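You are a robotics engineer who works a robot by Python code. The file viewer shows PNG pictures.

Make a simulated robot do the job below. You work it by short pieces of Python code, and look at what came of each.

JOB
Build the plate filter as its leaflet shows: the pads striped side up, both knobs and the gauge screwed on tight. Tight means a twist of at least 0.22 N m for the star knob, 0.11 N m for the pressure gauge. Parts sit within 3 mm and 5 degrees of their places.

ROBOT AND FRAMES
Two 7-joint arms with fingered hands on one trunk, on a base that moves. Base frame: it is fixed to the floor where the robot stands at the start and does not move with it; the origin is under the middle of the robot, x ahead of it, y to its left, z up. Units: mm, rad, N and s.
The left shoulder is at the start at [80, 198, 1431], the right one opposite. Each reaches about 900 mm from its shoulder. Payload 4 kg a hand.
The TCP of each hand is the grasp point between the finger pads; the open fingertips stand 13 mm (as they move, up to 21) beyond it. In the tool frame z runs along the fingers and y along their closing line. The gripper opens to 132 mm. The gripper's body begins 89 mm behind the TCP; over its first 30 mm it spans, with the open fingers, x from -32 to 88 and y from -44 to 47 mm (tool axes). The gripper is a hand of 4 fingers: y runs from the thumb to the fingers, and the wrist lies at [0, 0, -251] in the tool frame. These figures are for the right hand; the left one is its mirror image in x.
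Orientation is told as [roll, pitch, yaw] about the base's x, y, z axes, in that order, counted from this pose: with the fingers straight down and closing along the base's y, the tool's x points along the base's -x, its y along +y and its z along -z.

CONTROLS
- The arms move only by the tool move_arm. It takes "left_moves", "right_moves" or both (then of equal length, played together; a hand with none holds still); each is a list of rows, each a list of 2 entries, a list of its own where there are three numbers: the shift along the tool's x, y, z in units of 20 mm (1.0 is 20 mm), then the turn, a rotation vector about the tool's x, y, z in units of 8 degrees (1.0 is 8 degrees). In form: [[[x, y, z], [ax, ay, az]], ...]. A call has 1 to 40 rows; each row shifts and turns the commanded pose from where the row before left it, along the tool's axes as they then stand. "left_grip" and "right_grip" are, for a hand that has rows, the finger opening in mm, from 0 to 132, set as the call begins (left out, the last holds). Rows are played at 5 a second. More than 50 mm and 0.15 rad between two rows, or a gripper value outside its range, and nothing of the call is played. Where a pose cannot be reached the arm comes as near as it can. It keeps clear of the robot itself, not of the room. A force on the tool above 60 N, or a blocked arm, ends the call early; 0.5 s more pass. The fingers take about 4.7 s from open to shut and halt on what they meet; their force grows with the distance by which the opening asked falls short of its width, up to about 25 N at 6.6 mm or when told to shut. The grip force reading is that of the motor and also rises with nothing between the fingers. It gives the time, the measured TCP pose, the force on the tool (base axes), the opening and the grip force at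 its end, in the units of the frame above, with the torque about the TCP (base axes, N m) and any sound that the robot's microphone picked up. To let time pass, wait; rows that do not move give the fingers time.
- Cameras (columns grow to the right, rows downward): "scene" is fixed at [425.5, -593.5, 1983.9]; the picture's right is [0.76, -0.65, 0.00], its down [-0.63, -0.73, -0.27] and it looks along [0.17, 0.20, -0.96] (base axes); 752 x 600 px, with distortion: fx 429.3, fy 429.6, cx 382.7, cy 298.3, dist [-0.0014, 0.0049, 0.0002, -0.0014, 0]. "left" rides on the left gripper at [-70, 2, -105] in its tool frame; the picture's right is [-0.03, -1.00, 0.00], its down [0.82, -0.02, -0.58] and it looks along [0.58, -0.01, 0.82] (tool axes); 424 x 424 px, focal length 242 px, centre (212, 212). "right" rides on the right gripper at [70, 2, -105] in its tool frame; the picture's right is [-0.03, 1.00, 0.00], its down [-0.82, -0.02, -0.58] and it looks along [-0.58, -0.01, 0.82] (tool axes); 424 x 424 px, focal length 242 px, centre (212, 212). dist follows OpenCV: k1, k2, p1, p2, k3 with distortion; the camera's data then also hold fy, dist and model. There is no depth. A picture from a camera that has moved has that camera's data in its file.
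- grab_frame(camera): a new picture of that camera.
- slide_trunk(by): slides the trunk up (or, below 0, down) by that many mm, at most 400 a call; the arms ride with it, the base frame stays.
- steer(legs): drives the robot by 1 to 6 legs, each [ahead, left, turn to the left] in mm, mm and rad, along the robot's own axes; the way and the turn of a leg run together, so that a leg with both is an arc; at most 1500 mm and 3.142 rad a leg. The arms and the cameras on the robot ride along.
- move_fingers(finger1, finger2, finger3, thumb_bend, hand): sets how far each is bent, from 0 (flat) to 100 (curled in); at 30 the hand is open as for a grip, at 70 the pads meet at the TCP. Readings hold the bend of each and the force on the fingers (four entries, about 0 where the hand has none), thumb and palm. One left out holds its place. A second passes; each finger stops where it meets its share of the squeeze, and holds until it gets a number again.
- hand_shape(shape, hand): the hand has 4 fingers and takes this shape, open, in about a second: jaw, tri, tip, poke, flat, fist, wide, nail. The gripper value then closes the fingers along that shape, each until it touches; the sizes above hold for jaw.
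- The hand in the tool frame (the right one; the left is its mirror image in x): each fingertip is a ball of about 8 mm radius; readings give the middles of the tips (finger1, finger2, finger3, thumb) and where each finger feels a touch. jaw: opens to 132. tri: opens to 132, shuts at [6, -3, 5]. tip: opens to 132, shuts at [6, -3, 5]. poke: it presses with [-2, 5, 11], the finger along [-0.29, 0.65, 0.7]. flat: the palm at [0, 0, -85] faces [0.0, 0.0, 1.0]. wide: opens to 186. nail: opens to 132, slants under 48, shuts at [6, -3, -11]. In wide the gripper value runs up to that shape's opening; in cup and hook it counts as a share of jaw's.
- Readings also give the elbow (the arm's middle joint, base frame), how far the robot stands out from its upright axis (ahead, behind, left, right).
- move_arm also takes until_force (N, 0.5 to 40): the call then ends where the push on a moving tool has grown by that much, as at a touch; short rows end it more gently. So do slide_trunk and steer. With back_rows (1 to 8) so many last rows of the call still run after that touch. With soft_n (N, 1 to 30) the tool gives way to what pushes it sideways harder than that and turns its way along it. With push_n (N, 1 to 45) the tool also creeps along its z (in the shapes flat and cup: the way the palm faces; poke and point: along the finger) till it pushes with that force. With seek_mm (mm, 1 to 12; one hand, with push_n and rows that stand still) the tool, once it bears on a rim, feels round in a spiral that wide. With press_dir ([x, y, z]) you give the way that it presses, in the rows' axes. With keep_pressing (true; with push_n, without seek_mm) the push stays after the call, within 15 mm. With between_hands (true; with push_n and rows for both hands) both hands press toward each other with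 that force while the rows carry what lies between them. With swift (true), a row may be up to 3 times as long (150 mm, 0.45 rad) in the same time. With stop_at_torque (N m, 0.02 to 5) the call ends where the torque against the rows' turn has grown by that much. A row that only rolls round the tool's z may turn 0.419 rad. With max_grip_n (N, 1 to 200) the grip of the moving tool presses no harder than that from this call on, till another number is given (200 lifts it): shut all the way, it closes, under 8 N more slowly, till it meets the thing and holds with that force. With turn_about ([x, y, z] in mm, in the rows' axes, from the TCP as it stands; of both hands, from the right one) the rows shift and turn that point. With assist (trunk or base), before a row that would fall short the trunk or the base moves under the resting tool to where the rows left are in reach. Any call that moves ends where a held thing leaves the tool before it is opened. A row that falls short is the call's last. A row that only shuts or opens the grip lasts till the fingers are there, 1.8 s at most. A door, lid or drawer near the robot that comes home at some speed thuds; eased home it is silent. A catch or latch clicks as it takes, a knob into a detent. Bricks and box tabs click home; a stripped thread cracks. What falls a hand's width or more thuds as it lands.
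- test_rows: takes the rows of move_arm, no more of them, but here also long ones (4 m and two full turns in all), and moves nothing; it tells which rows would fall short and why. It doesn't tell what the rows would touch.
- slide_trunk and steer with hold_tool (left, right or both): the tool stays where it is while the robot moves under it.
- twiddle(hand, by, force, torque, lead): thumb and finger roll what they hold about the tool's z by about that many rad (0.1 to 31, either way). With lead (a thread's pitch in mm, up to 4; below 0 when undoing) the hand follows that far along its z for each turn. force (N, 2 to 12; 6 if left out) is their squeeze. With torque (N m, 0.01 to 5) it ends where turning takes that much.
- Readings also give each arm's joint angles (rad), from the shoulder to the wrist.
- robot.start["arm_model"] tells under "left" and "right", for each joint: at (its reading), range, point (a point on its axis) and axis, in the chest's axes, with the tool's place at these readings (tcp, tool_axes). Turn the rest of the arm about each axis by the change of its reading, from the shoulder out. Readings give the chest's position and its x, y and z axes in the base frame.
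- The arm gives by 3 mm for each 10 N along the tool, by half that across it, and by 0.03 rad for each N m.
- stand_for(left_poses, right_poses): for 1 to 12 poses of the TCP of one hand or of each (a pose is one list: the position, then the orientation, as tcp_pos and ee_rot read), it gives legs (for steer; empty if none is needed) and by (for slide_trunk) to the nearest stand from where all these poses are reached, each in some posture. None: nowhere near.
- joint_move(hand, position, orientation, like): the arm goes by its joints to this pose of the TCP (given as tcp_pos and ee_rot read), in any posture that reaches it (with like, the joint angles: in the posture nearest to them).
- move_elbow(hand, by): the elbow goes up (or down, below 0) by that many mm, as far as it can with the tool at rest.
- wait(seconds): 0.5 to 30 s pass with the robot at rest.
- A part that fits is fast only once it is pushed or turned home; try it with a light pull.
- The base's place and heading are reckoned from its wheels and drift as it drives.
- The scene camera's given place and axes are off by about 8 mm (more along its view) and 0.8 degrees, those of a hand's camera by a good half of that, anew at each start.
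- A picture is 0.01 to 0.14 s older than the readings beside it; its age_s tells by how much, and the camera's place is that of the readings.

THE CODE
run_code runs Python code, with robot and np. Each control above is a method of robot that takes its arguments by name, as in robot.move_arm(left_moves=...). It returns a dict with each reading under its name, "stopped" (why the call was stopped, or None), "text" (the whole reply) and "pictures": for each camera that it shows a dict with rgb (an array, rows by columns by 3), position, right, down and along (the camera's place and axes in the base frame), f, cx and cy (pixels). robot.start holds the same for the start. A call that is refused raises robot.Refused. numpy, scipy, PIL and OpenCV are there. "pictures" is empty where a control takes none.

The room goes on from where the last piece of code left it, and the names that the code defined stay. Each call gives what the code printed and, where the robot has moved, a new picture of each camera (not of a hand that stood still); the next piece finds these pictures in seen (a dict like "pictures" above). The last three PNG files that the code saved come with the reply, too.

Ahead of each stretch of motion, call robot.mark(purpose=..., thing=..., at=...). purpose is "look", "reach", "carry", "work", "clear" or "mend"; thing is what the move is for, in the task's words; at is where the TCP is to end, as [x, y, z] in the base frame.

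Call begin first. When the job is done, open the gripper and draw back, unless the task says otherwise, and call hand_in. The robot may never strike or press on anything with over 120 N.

Request:
begin()

```text
The code runs in /workdir/runs/start0.
time_s: 0.0
left_tcp_pos: [383.1, 66.2, 1046.9]
left_ee_rot: [0.0, 0.001, 0.0]
left_wrist_force: [-0.2, -0.1, 0.0]
left_torque: [-0.02, -0.02, 0.01]
left_finger_gap: 132.0
left_finger_force: 0.1
left_shape: jaw
left_bend: [30.0, 30.0, 30.0, 30.0]
left_finger forces: [0.0, 0.1, 0.1, 0.0, 0.0, 0.1]
left_fingertips: [[-18.1, 74.0, 5.3], [18.0, 73.1, 4.9], [19.1, -73.8, 5.1], [-17.5, -74.5, 5.0]]
left_joint angles: [-0.407, -0.607, 1.323, 1.337, 1.876, 2.829, -2.429]
left_elbow: [118.8, 183.1, 1187.6]
right_tcp_pos: [370.6, -272.4, 1006.6]
right_ee_rot: [0.0, 0.003, 0.0]
right_wrist_force: [0.0, -0.3, 0.1]
right_torque: [0.01, 0.01, 0.01]
right_finger_gap: 132.0
right_finger_force: 0.1
right_shape: jaw
right_bend: [30.0, 30.0, 30.0, 30.0]
right_finger forces: [0.1, 0.0, 0.0, 0.0, 0.1, 0.0]
right_fingertips: [[17.5, 74.0, 4.7], [-18.5, 74.3, 5.0], [-18.0, -74.3, 5.3], [17.5, -74.1, 4.8]]
right_joint angles: [0.251, -0.707, 1.206, 1.47, 2.086, 2.59, 0.264]
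right_elbow: [83.7, -198.7, 1170.3]
trunk travel left (down, up): [-840.0, 0.0]
robot x, y, heading: [-1.7, -3.2, -0.003]
stands out: [478.0, 275.0, 309.0, 355.0]
chest position: [0.7, 0.1, 1430.6]
chest axes: [[1.0, 0.0, -0.0011], [0.0, 1.0, 0.0004], [0.0011, -0.0004, 1.0]]
at 0 s; pictures: scene, right, left
```

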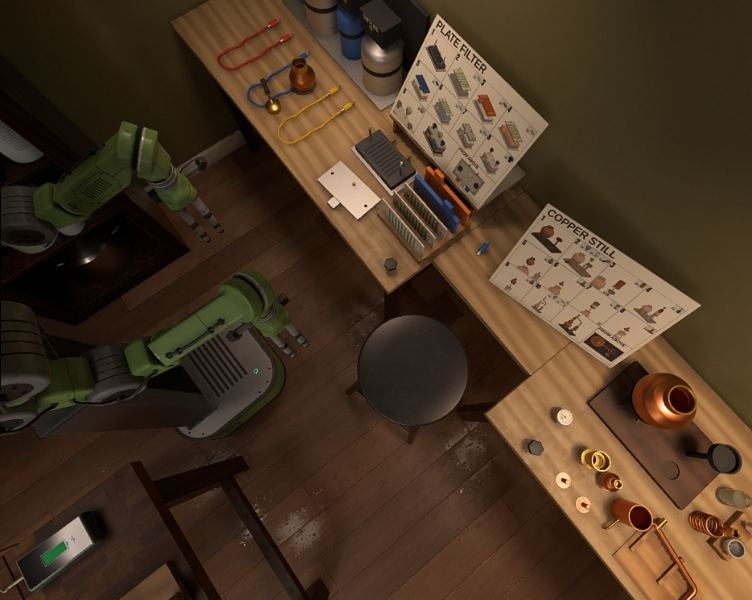

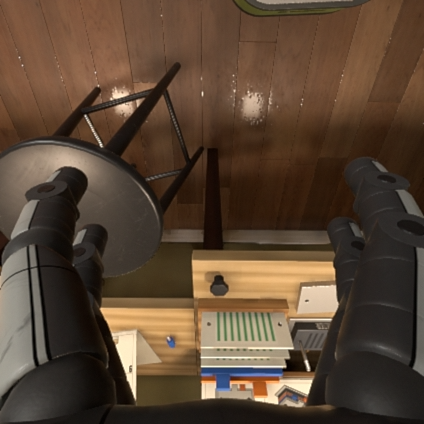

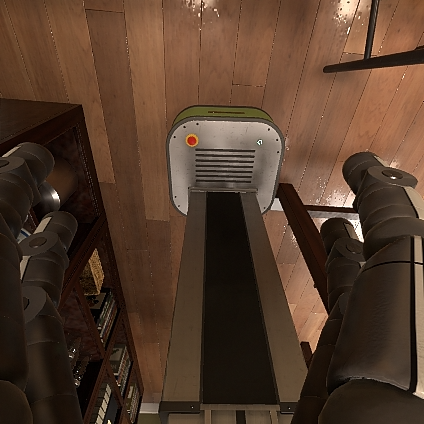

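```python
import numpy as np, cv2
from PIL import Image
print(robot.start.keys())
P=robot.start['pictures']
for k,v in P.items():
    print(k,{a:b for a,b in v.items() if a!='rgb'})
print(robot.start['arm_model'])
def crop(rgb,x0,y0,x1,y1,s,name):
    im=Image.fromarray(rgb[y0:y1,x0:x1]).resize((int((x1-x0)*s),int((y1-y0)*s)),Image.BICUBIC); im.save(name)
sc=P['scene']['rgb']
crop(sc,380,0,560,220,5,'a.png')
crop(sc,300,110,510,290,5,'b.png')
crop(sc,480,360,752,600,4,'c.png')
```

```text
dict_keys(['stopped', 'text', 'time_s', 'left_tcp_pos', 'left_ee_rot', 'left_wrist_force', 'left_torque', 'left_finger_gap', 'left_finger_force', 'left_shape', 'left_bend', 'left_finger forces', 'left_fingertips', 'left_joint angles', 'left_elbow', 'right_tcp_pos', 'right_ee_rot', 'right_wrist_force', 'right_torque', 'right_finger_gap', 'right_finger_force', 'right_shape', 'right_bend', 'right_finger forces', 'right_fingertips', 'right_joint angles', 'right_elbow', 'trunk travel left (down, up)', 'robot x, y, heading', 'stands out', 'chest position', 'chest axes', 'pictures', 'arm_model'])
scene {'position': array([ 425.5, -593.5, 1983.9]), 'right': array([ 0.7566, -0.6539,  0.    ]), 'down': array([-0.6302, -0.7291, -0.2669]), 'along': array([ 0.1746,  0.202 , -0.9637]), 'f': 429.3, 'cx': 382.7, 'cy': 298.3, 'fy': 429.6, 'dist': array([-0.0014,  0.0049,  0.0002, -0.0014,  0.    ]), 'model': 'radial', 'age_s': 0.064}
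right {'position': array([ 298.7, -270.8, 1111.6]), 'right': array([2.580e-02, 9.997e-01, 9.000e-04]), 'down': array([ 0.8183, -0.0216,  0.5744]), 'along': array([ 0.5742, -0.0141, -0.8186]), 'f': 242.1, 'cx': 212.0, 'cy': 212.0, 'age_s': 0.025}
left {'position': array([ 451.5,   68.2, 1151.7]), 'right': array([ 2.560e-02, -9.997e-01,  1.000e-04]), 'down': array([-0.8156, -0.0208,  0.5783]), 'along': array([-0.5781, -0.0149, -0.8159]), 'f': 242.1, 'cx': 212.0, 'cy': 212.0, 'age_s': 0.033}
{'left': {'at': [-0.40666, -0.60807, 1.32366, 1.33745, 1.87605, 2.82918, -2.42985], 'range': [[-1.8675, 1.8675], [-1.15192, 2.16421], [-0.45379, 1.65806], [0.03491, 2.56563], [-2.86234, 2.86234], [-2.86234, 2.86234], [-3.00197, 3.00197]], 'point': [[78.3, 198.1, 100.2], [78.4, 198.0, 0.2], [-9.5, 235.9, -137.8], [116.7, 181.6, -240.7], [211.5, 140.7, -227.3], [380.3, 68.1, -130.8], [380.4, 68.0, -200.8]], 'axis': [[-0.0011, 0.0004, 1.0], [-0.3955, -0.9185, -0.0001], [-0.3955, -0.9185, -0.0001], [-0.3955, -0.9185, -0.0001], [-0.8132, 0.3503, -0.4647], [-0.6564, 0.5659, 0.4989], [-0.0014, 0.0007, 1.0]], 'slides': [False, False, False, False, False, False, False], 'tcp': [380.6, 67.9, -382.2], 'tool_axes': [[-1.0, -0.0001, -0.0014], [-0.0001, 1.0, -0.0007], [0.0014, -0.0007, -1.0]]}, 'right': {'at': [0.25133, -0.70668, 1.2062, 1.46992, 2.08619, 2.58937, 0.26424], 'range': [[-1.8675, 1.8675], [-1.15192, 2.16421], [-0.45379, 1.65806], [0.03491, 2.56563], [-2.86234, 2.86234], [-2.86234, 2.86234], [-3.00197, 3.00197]], 'point': [[78.3, -197.0, 100.3], [78.4, -197.0, 0.3], [-27.1, -170.0, -127.6], [81.6, -197.9, -257.6], [182.3, -223.7, -252.8], [367.5, -271.2, -172.0], [367.5, -271.3, -242.0]], 'axis': [[0.0011, -0.0004, -1.0], [-0.2486, -0.9686, 0.0001], [-0.2486, -0.9686, 0.0001], [-0.2486,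 -0.9686, 0.0001], [0.8922, -0.229, 0.3893], [0.8365, 0.2259, -0.4993], [0.0011, -0.0004, -1.0]], 'slides': [False, False, False, False, False, False, False], 'tcp': [367.7, -271.3, -423.3], 'tool_axes': [[-1.0, 0.0001, -0.0011], [0.0001, 1.0, -0.0004], [0.0011, -0.0004, -1.0]]}}
at 0 s; pictures: a.png, b.png, c.png
```

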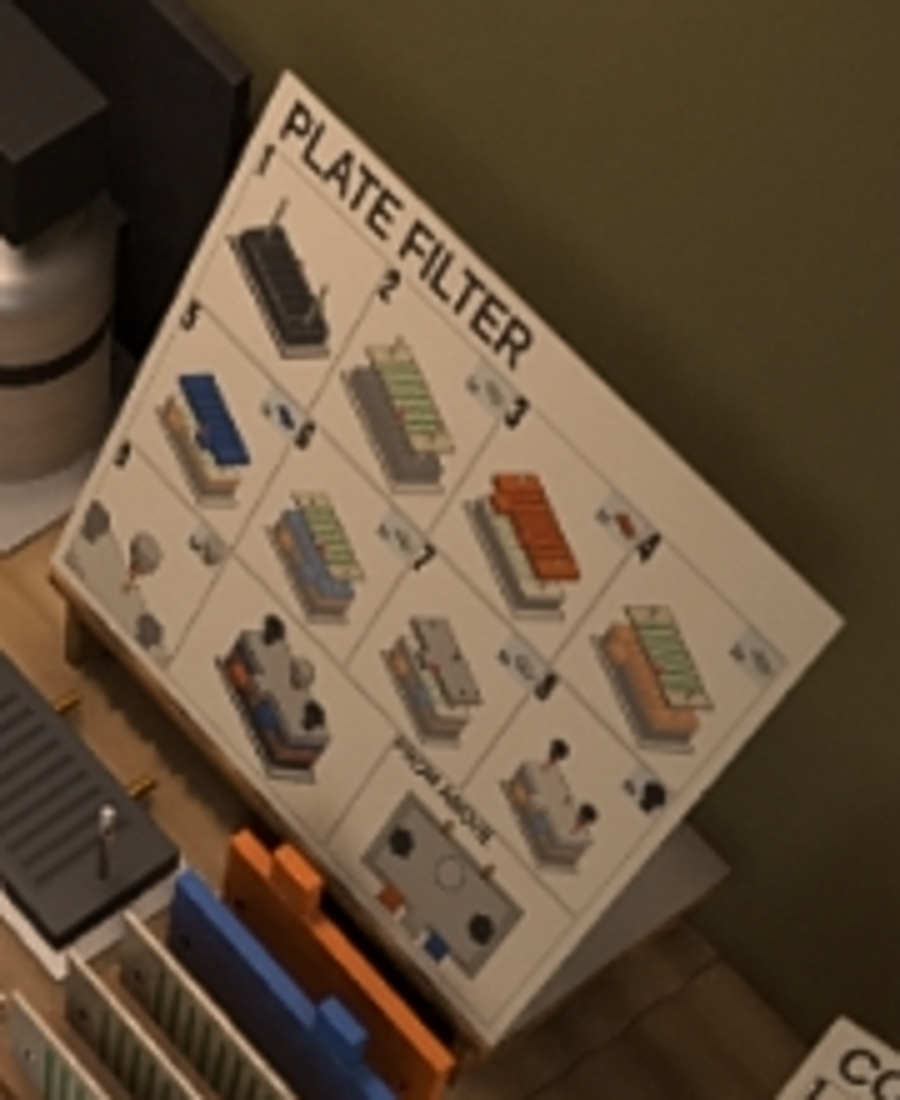

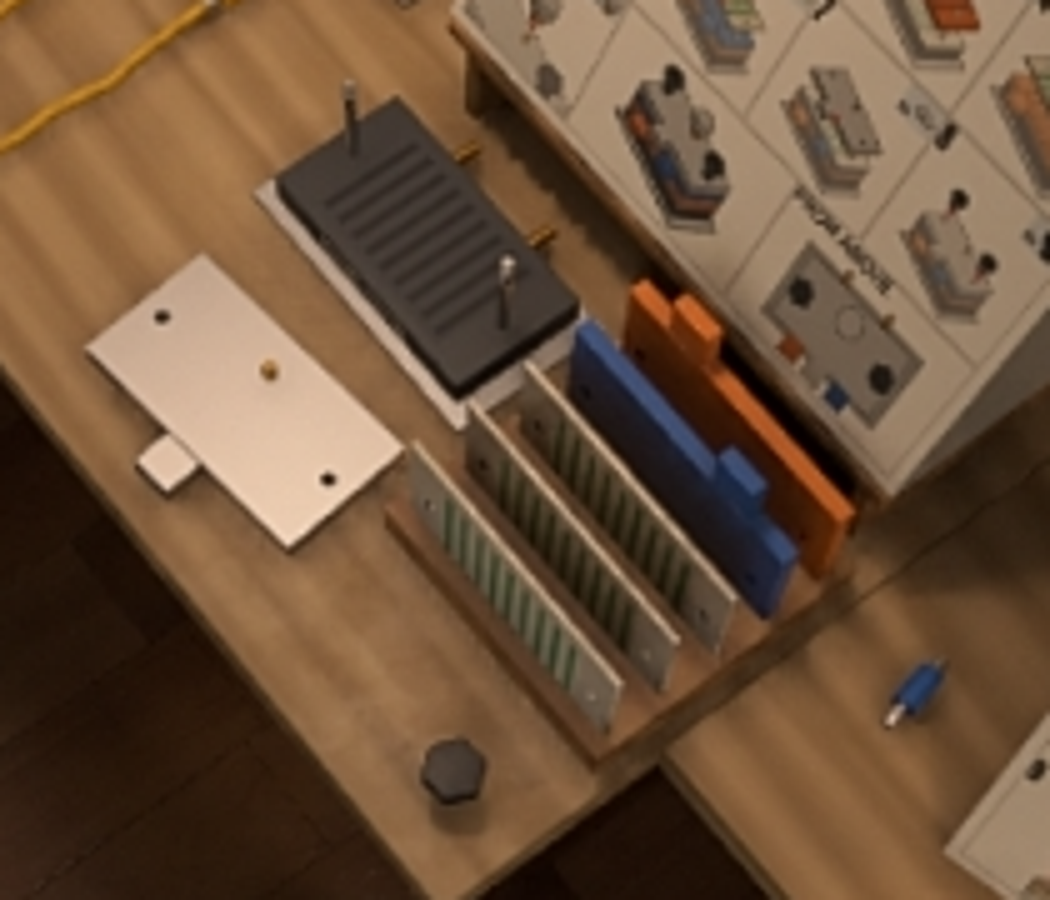

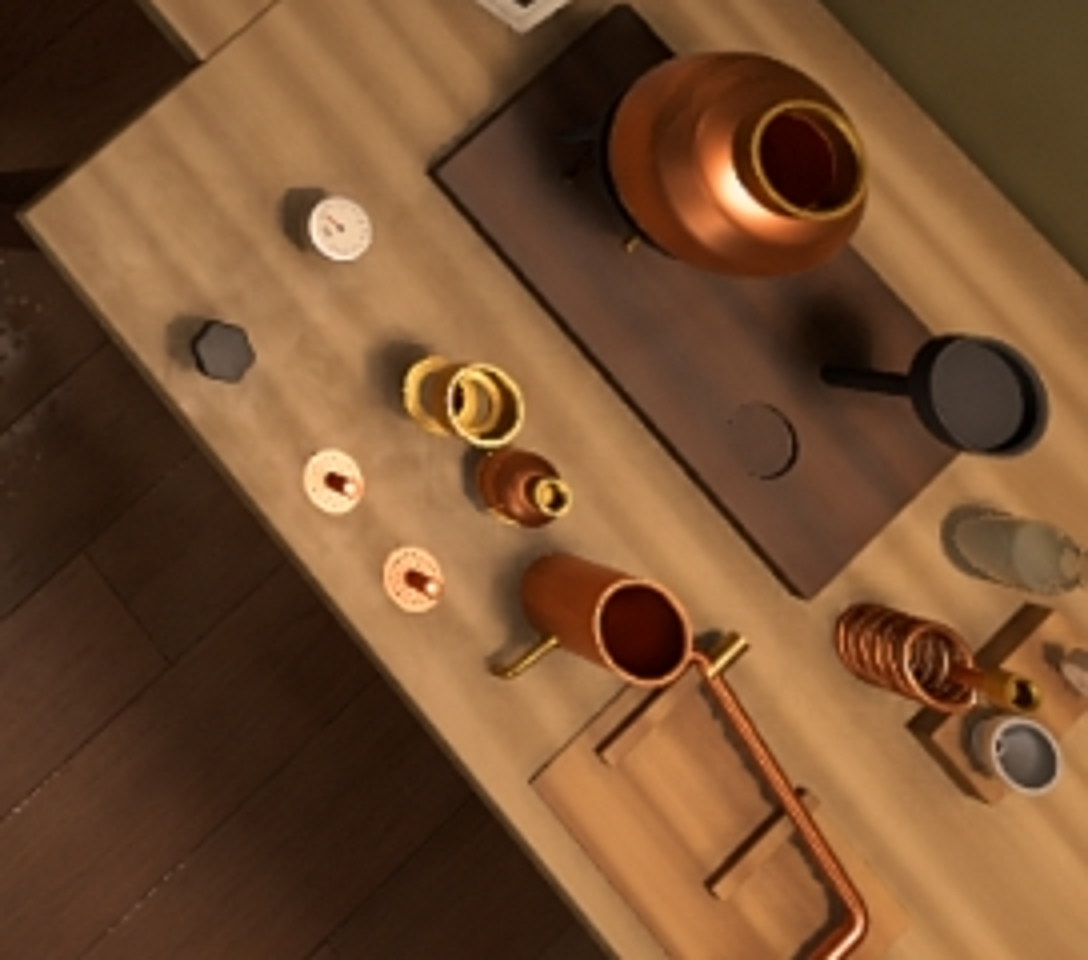

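```python
def grab(cam,n=1):
    acc=None
    for i in range(n):
        r=robot.grab_frame(camera=cam); p=r['pictures'][cam]
        acc=p['rgb'].astype(float) if acc is None else acc+p['rgb']
    p=dict(p); p['rgb']=np.clip(acc/n,0,255).astype(np.uint8); p['t']=r.get('time_s')
    return p
S0=grab('scene',8); R0=grab('right',6)
print(S0['t'])
src=np.float32([[380+287/5,68/5],[380+845/5,622/5],[380+492/5,1045/5],[380+52/5,565/5]])-0.5
W,H=1400,1050
M=cv2.getPerspectiveTransform(src,np.float32([[0,0],[W,0],[W,H],[0,H]]))
w=cv2.warpPerspective(S0['rgb'],M,(W,H),flags=cv2.INTER_CUBIC)
Image.fromarray(np.clip(w*1.5,0,255).astype(np.uint8)).save('a.png')
crop(R0['rgb'],150,240,350,410,5,'b.png')
```

```text
None
at 0 s; pictures: a.png, b.png
```

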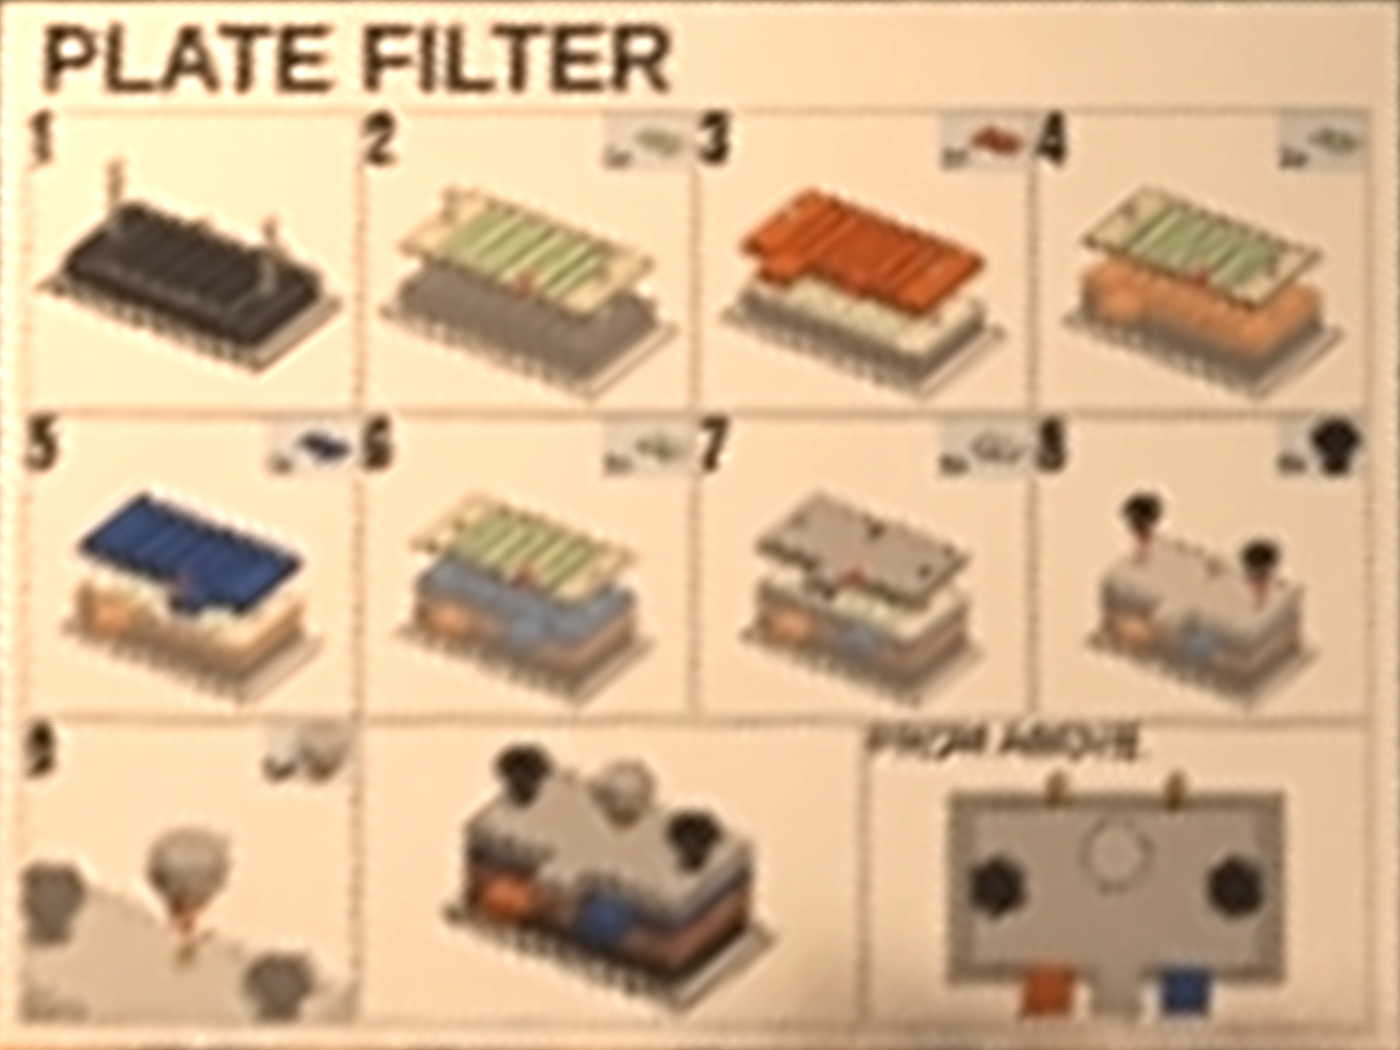

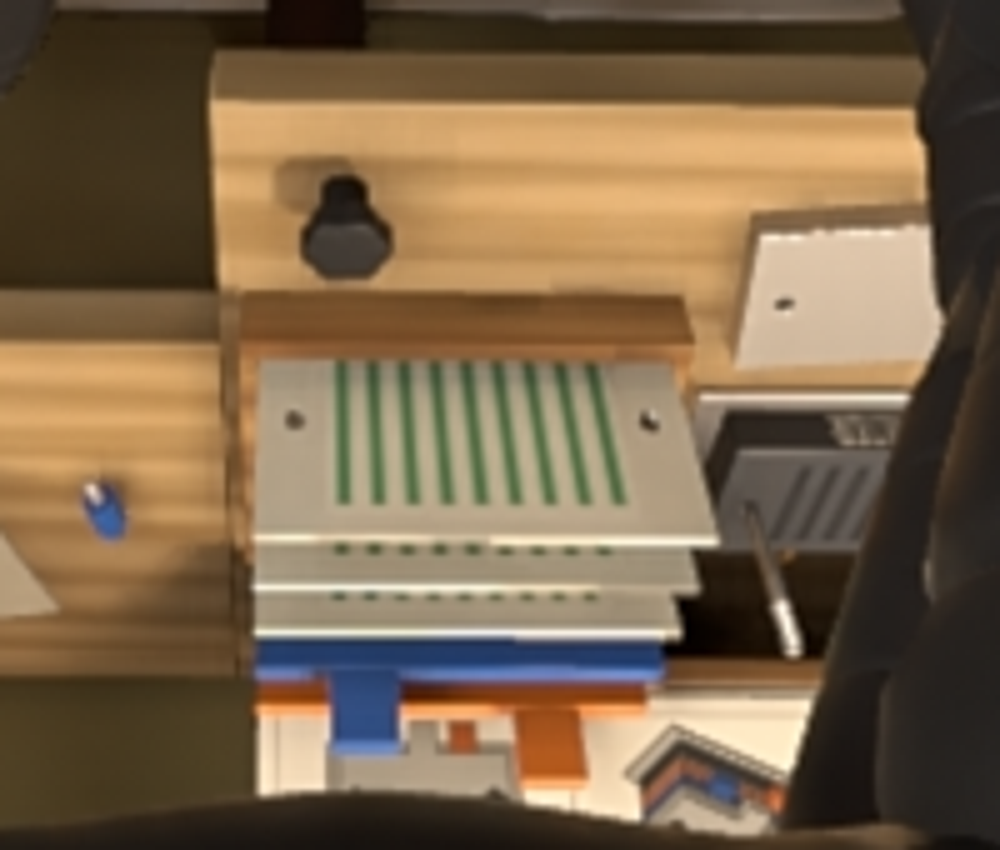

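```python
from scipy.spatial.transform import Rotation as Rot
from scipy.optimize import least_squares
np.set_printoptions(precision=3,suppress=True,linewidth=160)
def Kof(p):
    return np.array([[p['f'],0,p['cx']],[0,p.get('fy',p['f']),p['cy']],[0,0,1.]]), np.array(p.get('dist',np.zeros(5)),float)
def Rof(p):
    R=np.stack([p['right'],p['down'],p['along']],1); u,s,vt=np.linalg.svd(R); return u@vt
def ray(p,uv):
    K,d=Kof(p); n=cv2.undistortPoints(np.array([[uv]],float),K,d)[0,0]
    v=Rof(p)@np.array([n[0],n[1],1.]); return np.array(p['position'],float),v/np.linalg.norm(v)
def proj(p,X):
    X=np.atleast_2d(np.array(X,float)); K,d=Kof(p)
    c=(X-p['position'])@Rof(p)
    return cv2.projectPoints(c,np.zeros(3),np.zeros(3),K,d)[0][:,0]
def onz(p,uv,z):
    o,v=ray(p,uv); return o+v*(z-o[2])/v[2]
def onplane(p,uv,q,n):
    o,v=ray(p,uv); return o+v*((np.array(q)-o)@n)/(v@n)
def tri(*obs):
    A=np.zeros((3,3));b=np.zeros(3);rs=[]
    for p,uv in obs:
        o,v=ray(p,uv);M=np.eye(3)-np.outer(v,v);A+=M;b+=M@o;rs.append((o,M))
    X=np.linalg.solve(A,b); return X,[round(float(np.linalg.norm(M@(X-o))),1) for o,M in rs]
s=lambda u,v:(300+u/5,110+v/5)
r_=lambda u,v:(150+u/5,240+v/5)
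pts={'knob top':(s(453,768),r_(347,250)),'cover corner near right':(s(289,546),r_(757,236)),'cover corner far right':(s(403,447),r_(735,368)),
'cover hole R':(s(328,479),r_(785,303)),'pad1 top R':(s(619,688),r_(254,541)),'pad1 top L':(s(413,443),r_(719,542)),'pad2 top R':(s(678,640),r_(254,590)),'pad2 top L':(s(469,402),r_(699,590)),
'pad3 top R':(s(735,598),r_(254,635)),'pad3 top L':(s(527,363),r_(682,636)),'stud R top':(s(508,260),r_(795,652)),'stud R base':(s(503,327),r_(750,507)),'pad1 hole R':(s(590,697),r_(295,420)),'pad1 hole L':(s(430,505),r_(650,421)),
'blue tab':(s(741,470),r_(367,746)),'orange tab':(s(697,317),r_(554,781)),'table corner':((388,292),r_(213,98))}
for k,(a,b) in pts.items(): print(k,*tri((S0,a),(R0,b)))
crop(S0['rgb'],160,0,560,460,2.5,'a.png')
```

```text
knob top [ 732.562 -270.694  781.456] [5.2, 5.2]
cover corner near right [755.145 -86.978 761.502] [6.1, 6.1]
cover corner far right [852.611 -81.776 764.617] [7.1, 7.1]
cover hole R [802.621 -66.975 763.106] [7.4, 7.4]
pad1 top R [ 815.098 -314.282  860.953] [7.7, 7.7]
pad1 top L [ 825.419 -121.654  859.627] [8.3, 8.3]
pad2 top R [ 859.738 -315.601  860.626] [6.6, 6.6]
pad2 top L [ 867.766 -123.088  859.6  ] [8.1, 8.1]
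pad3 top R [ 901.57  -317.886  861.253] [6.7, 6.7]
pad3 top L [ 910.426 -125.248  860.064] [9.2, 9.2]
stud R top [951.114 -62.667 851.379] [8.9, 8.9]
stud R base [948.518 -64.961 783.629] [9.3, 9.3]
pad1 hole R [ 815.877 -296.317  808.826] [6.1, 6.1]
pad1 hole L [ 825.411 -137.918  806.382] [8.2, 8.2]
blue tab [ 945.507 -268.55   889.644] [7.6, 7.6]
orange tab [ 992.782 -179.849  888.701] [8.2, 8.2]
table corner [ 676.57  -325.491  745.182] [4.2, 4.2]
at 0 s; pictures: a.png
```

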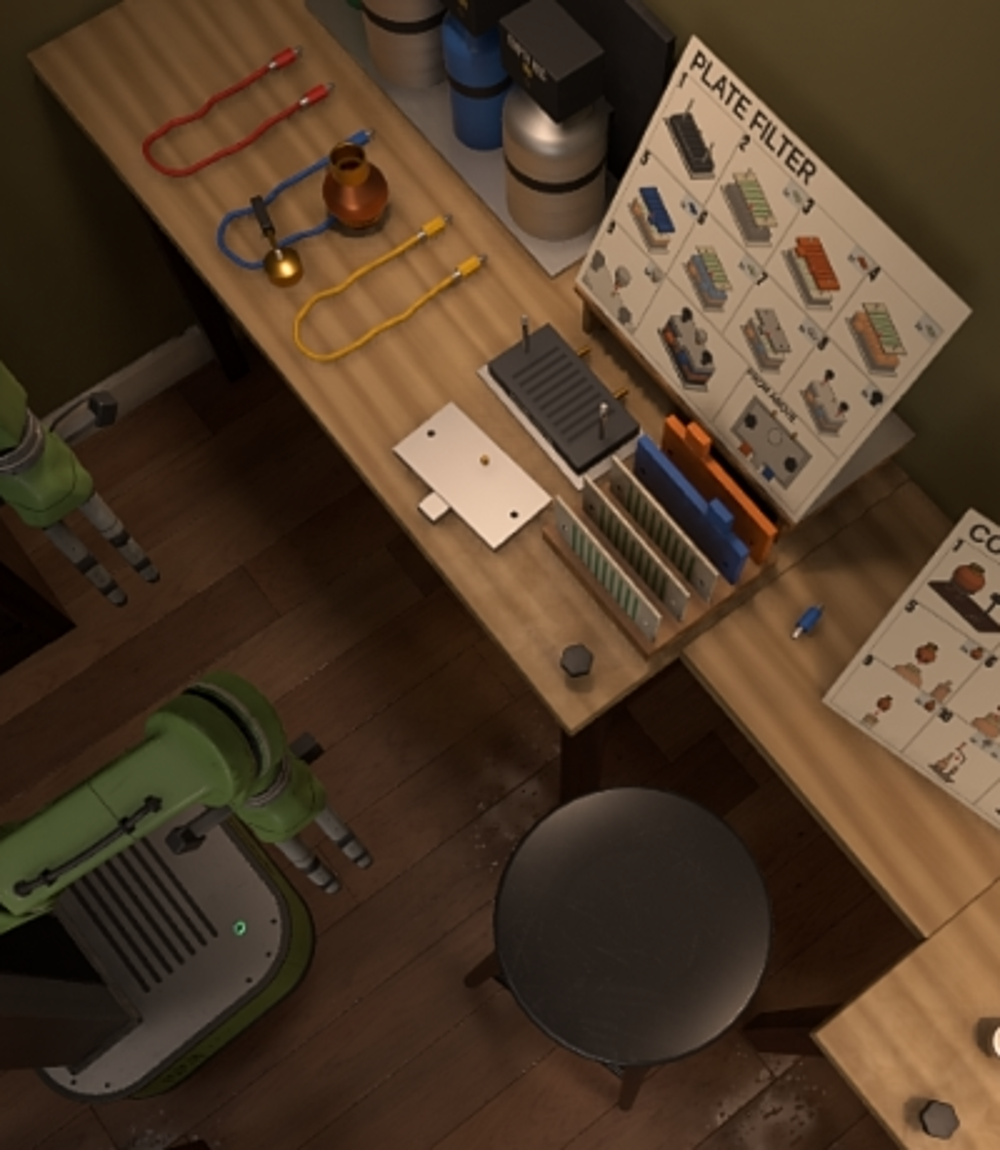

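```python
L0=grab('left',4)
def topview(p,z,xr,yr,res,name=None,grid=100,gain=1.0):
    xs=np.arange(xr[1],xr[0],-res); ys=np.arange(yr[1],yr[0],-res)
    Y,X=np.meshgrid(ys,xs); Pn=np.stack([X.ravel(),Y.ravel(),np.full(X.size,z)],1)
    K,d=Kof(p); c=(Pn-p['position'])@Rof(p); x=c[:,0]/c[:,2]; y=c[:,1]/c[:,2]; r2=x*x+y*y
    k=1+d[0]*r2+d[1]*r2*r2
    u=(x*k+2*d[2]*x*y+d[3]*(r2+2*x*x))*K[0,0]+K[0,2]; v=(y*k+d[2]*(r2+2*y*y)+2*d[3]*x*y)*K[1,1]+K[1,2]
    u[c[:,2]<=0]=-10
    im=cv2.remap(p['rgb'],(u-0.5).reshape(X.shape).astype(np.float32),(v-0.5).reshape(X.shape).astype(np.float32),cv2.INTER_CUBIC)
    im=np.clip(im*gain,0,255).astype(np.uint8)
    if grid:
        for gx in range(int(np.ceil(xr[0]/grid))*grid,int(xr[1])+1,grid):
            r=int((xr[1]-gx)/res); cv2.line(im,(0,r),(im.shape[1],r),(0,255,255),1); cv2.putText(im,str(gx),(2,r-2),0,0.4,(255,255,255))
        for gy in range(int(np.ceil(yr[0]/grid))*grid,int(yr[1])+1,grid):
            c_=int((yr[1]-gy)/res); cv2.line(im,(c_,0),(c_,im.shape[0]),(0,255,255),1); cv2.putText(im,str(gy),(c_+2,12),0,0.4,(255,255,255))
    if name: Image.fromarray(im).save(name)
    return im
topview(S0,750,(-500,1400),(-1600,800),2,'a.png',200,1.5)
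topview(S0,0,(-700,1400),(-1600,1000),2,'b.png',200,2.2)
print('stool',tri((S0,(412.5,370)),(R0,(62,205))))
for uv in [(178,64),(98,88),(202,148),(212,150)]: print(uv,onz(R0,uv,0))
for uv in [(226,105),(167,150),(285,150),(325,69),(279,184),(83,105)]: print(uv,onz(L0,uv,0),onz(L0,uv,200),onz(L0,uv,300))
print(onz(S0,(535.5,447.5),782),onz(S0,(565,417),790))
```

```text
stool (array([ 564.004, -559.108,  720.743]), [16.9, 16.9])
(178, 64) [ 365.544 -405.034    0.   ]
(98, 88) [ 441.44  -743.864    0.   ]
(202, 148) [ 707.418 -327.691    0.   ]
(212, 150) [ 718.449 -280.648    0.   ]
(226, 105) [219.165  -0.06    0.   ] [259.511  11.794 200.   ] [279.684  17.721 300.   ]
(167, 150) [  4.694 278.778   0.   ] [ 82.284 242.21  200.   ] [121.08  223.926 300.   ]
(285, 150) [  19.572 -303.382    0.   ] [  94.579 -238.855  200.   ] [ 132.082 -206.591  300.   ]
(325, 69) [ 367.514 -398.702    0.   ] [ 382.099 -317.621  200.   ] [ 389.391 -277.081  300.   ]
(279, 184) [-170.438 -309.057    0.   ] [ -62.434 -243.544  200.   ] [  -8.433 -210.787  300.   ]
(83, 105) [202.931 634.622   0.   ] [246.097 536.259 200.   ] [267.679 487.078 300.   ]
[ 681.838 -917.305  782.   ] [ 796.241 -913.284  790.   ]
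at 0 s; pictures: a.png, b.png
```

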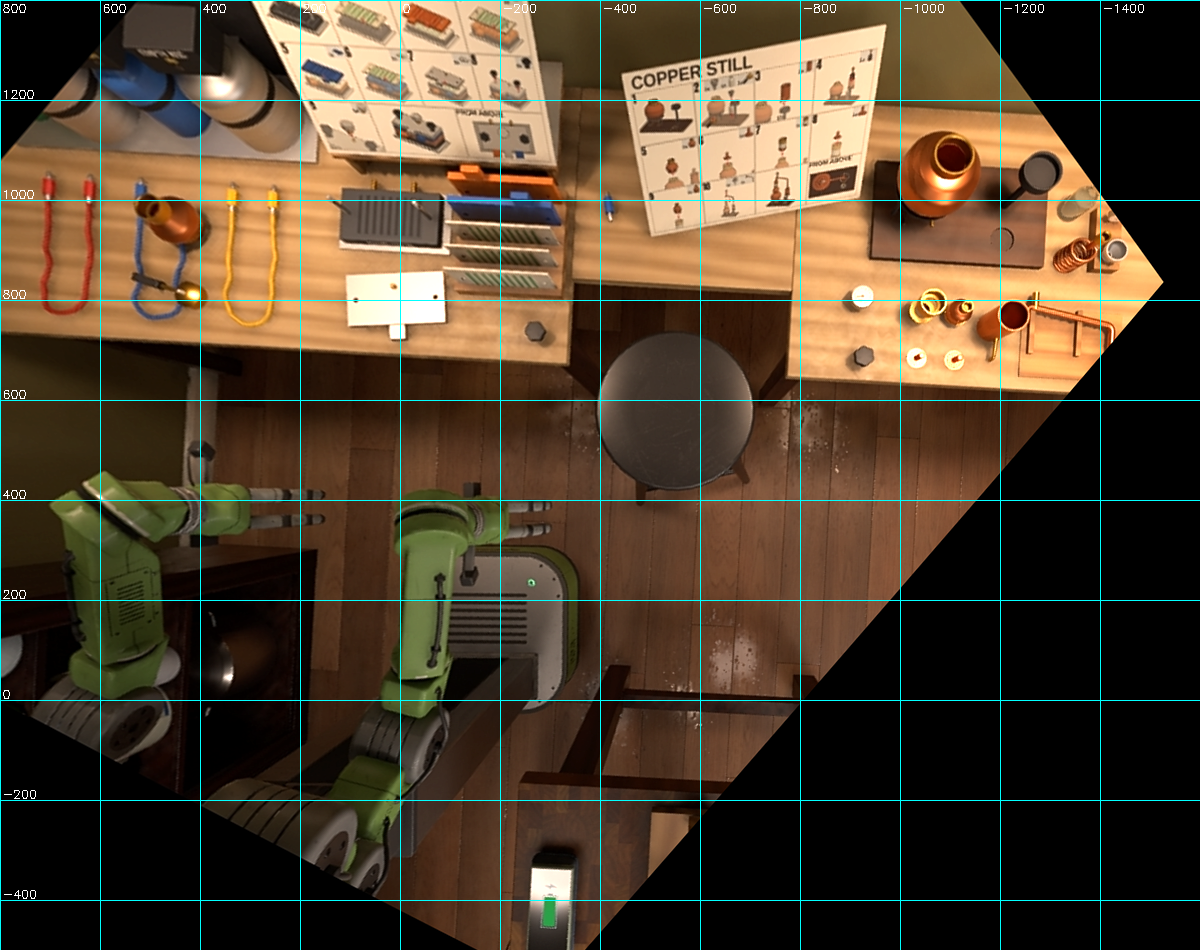

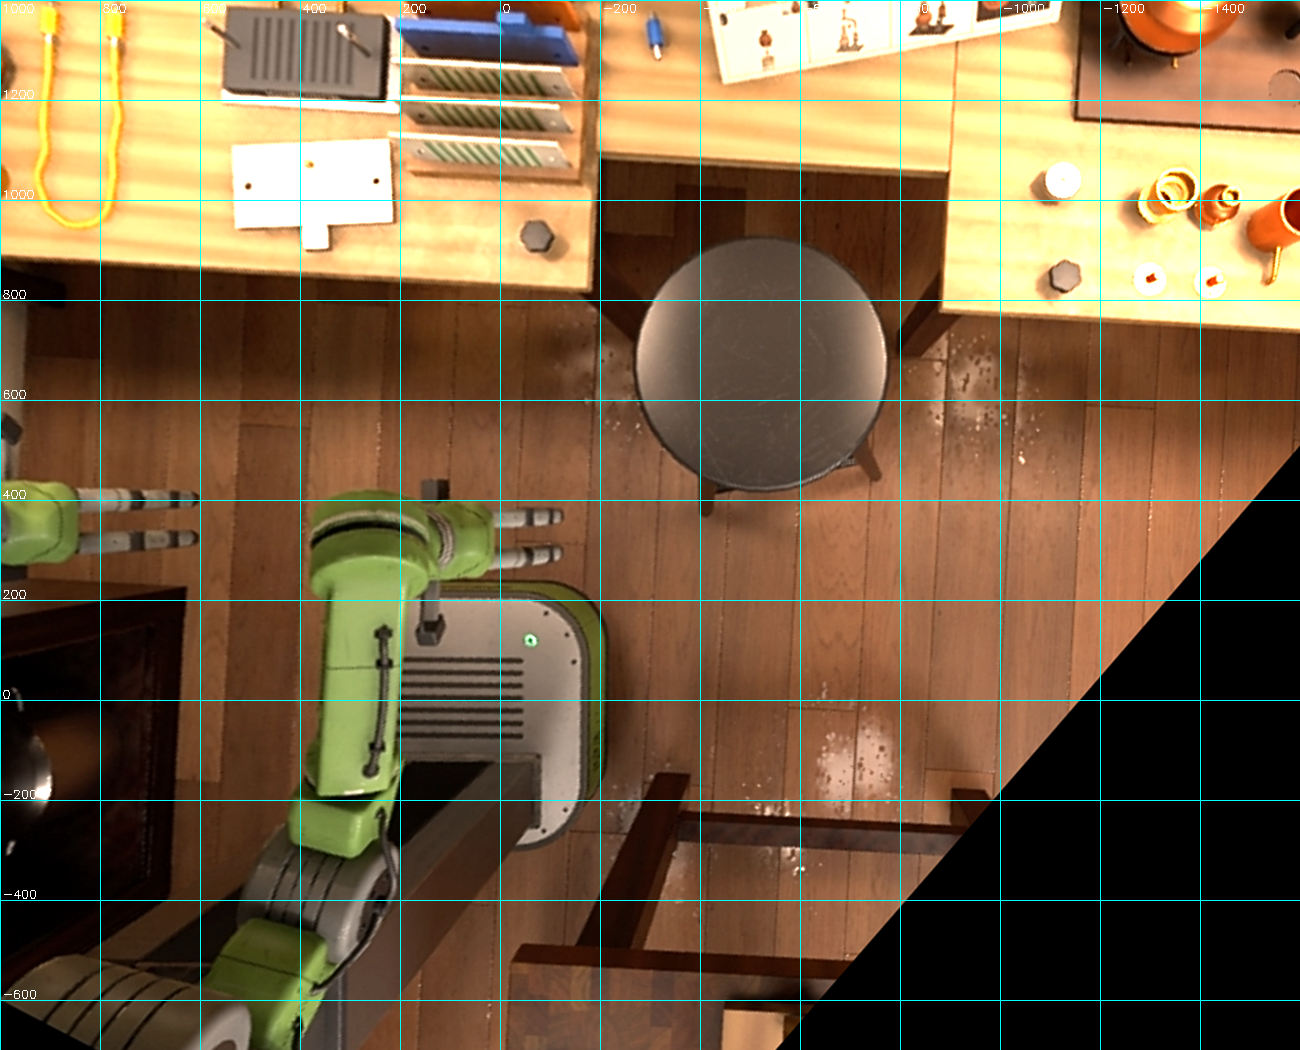

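```python
print('button',tri((S0,(256,371.5)),(L0,(259.5,143.5))))
zb=tri((S0,(256,371.5)),(L0,(259.5,143.5)))[0][2]
topview(L0,zb,(-400,500),(-600,500),1,'a.png',100,1.5)
# leaflet as a rectangle with level bottom edge
uvs=[(380+287/5,68/5),(380+845/5,622/5),(380+492/5,1045/5),(380+52/5,565/5)]
def rect(p,z0):
    x,y,yaw,tilt,w,h=p; e=np.array([np.sin(yaw),-np.cos(yaw),0]); n=np.array([np.cos(yaw),np.sin(yaw),0]); u=n*np.sin(tilt)+np.array([0,0,1])*np.cos(tilt)
    o=np.array([x,y,z0]); return np.array([o+u*h,o+u*h+e*w,o+e*w,o])
for z0 in (780,810,840):
    f=least_squares(lambda p:(proj(S0,rect(p,z0))-uvs).ravel(),[1060,130,0,0.5,420,300]); print(z0,f.x,np.abs(f.fun).max(),rect(f.x,z0))
AM=robot.start['arm_model']
def fk(h,q,full=False):
    m=AM[h]; R=np.eye(3); t=np.zeros(3); pts=[]; axs=[]
    for i in range(7):
        a=np.array(m['axis'][i]); a=a/np.linalg.norm(a); p=np.array(m['point'][i])
        pts.append(R@p+t); axs.append(R@a)
        Ri=cv2.Rodrigues(a*(q[i]-m['at'][i]))[0]; ti=p-Ri@p
        t=R@ti+t; R=R@Ri
    T=R@np.array(m['tcp'])+t; Rt=R@np.array(m['tool_axes']).T
    return (T,Rt,np.array(pts),np.array(axs)) if full else (T,Rt)
for h in ('left','right'):
    p=np.array(AM[h]['point']); print(h,np.linalg.norm(np.diff(p,axis=0),axis=1),np.linalg.norm(p[5]-p[3]))
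RD=np.diag([-1.,1,-1])
def rpy2R(r): return Rot.from_euler('xyz',r).as_matrix()@RD
def R2rpy(R): return Rot.from_matrix(R@RD.T).as_euler('xyz')
print(robot.stand_for(right_poses=[[796,-913,790,0,0,0]])['text'])
```

```text
button (array([ 147.658, -124.021,  250.892]), [11.2, 11.2])
780 [1079.794  123.379   -0.06     0.513  443.683  318.876] 0.5270222629489467 [[1236.144  114.063 1057.758]
 [1209.754 -328.835 1057.758]
 [1053.404 -319.518  780.   ]
 [1079.794  123.379  780.   ]]
810 [1063.49   105.515   -0.06     0.513  432.627  310.93 ] 0.5270222495369978 [[1215.944   96.431 1080.837]
 [1190.211 -335.43  1080.837]
 [1037.757 -326.346  810.   ]
 [1063.49   105.515  810.   ]]
840 [1047.185   87.652   -0.06     0.513  421.571  302.984] 0.5270222797450401 [[1195.743   78.8   1103.915]
 [1170.668 -342.025 1103.915]
 [1022.11  -333.173  840.   ]
 [1047.185   87.652  840.   ]]
left [100.    167.949 171.649 104.112 207.549  70.   ] 307.3194103860021
right [100.    167.981 171.738 104.063 207.567  70.   ] 307.3093880765766
legs: [[225.0, -975.0, 0.0], [0.0, 0.0, 0.262]]
by: -300.0
at 0 s; pictures: scene, a.png
```

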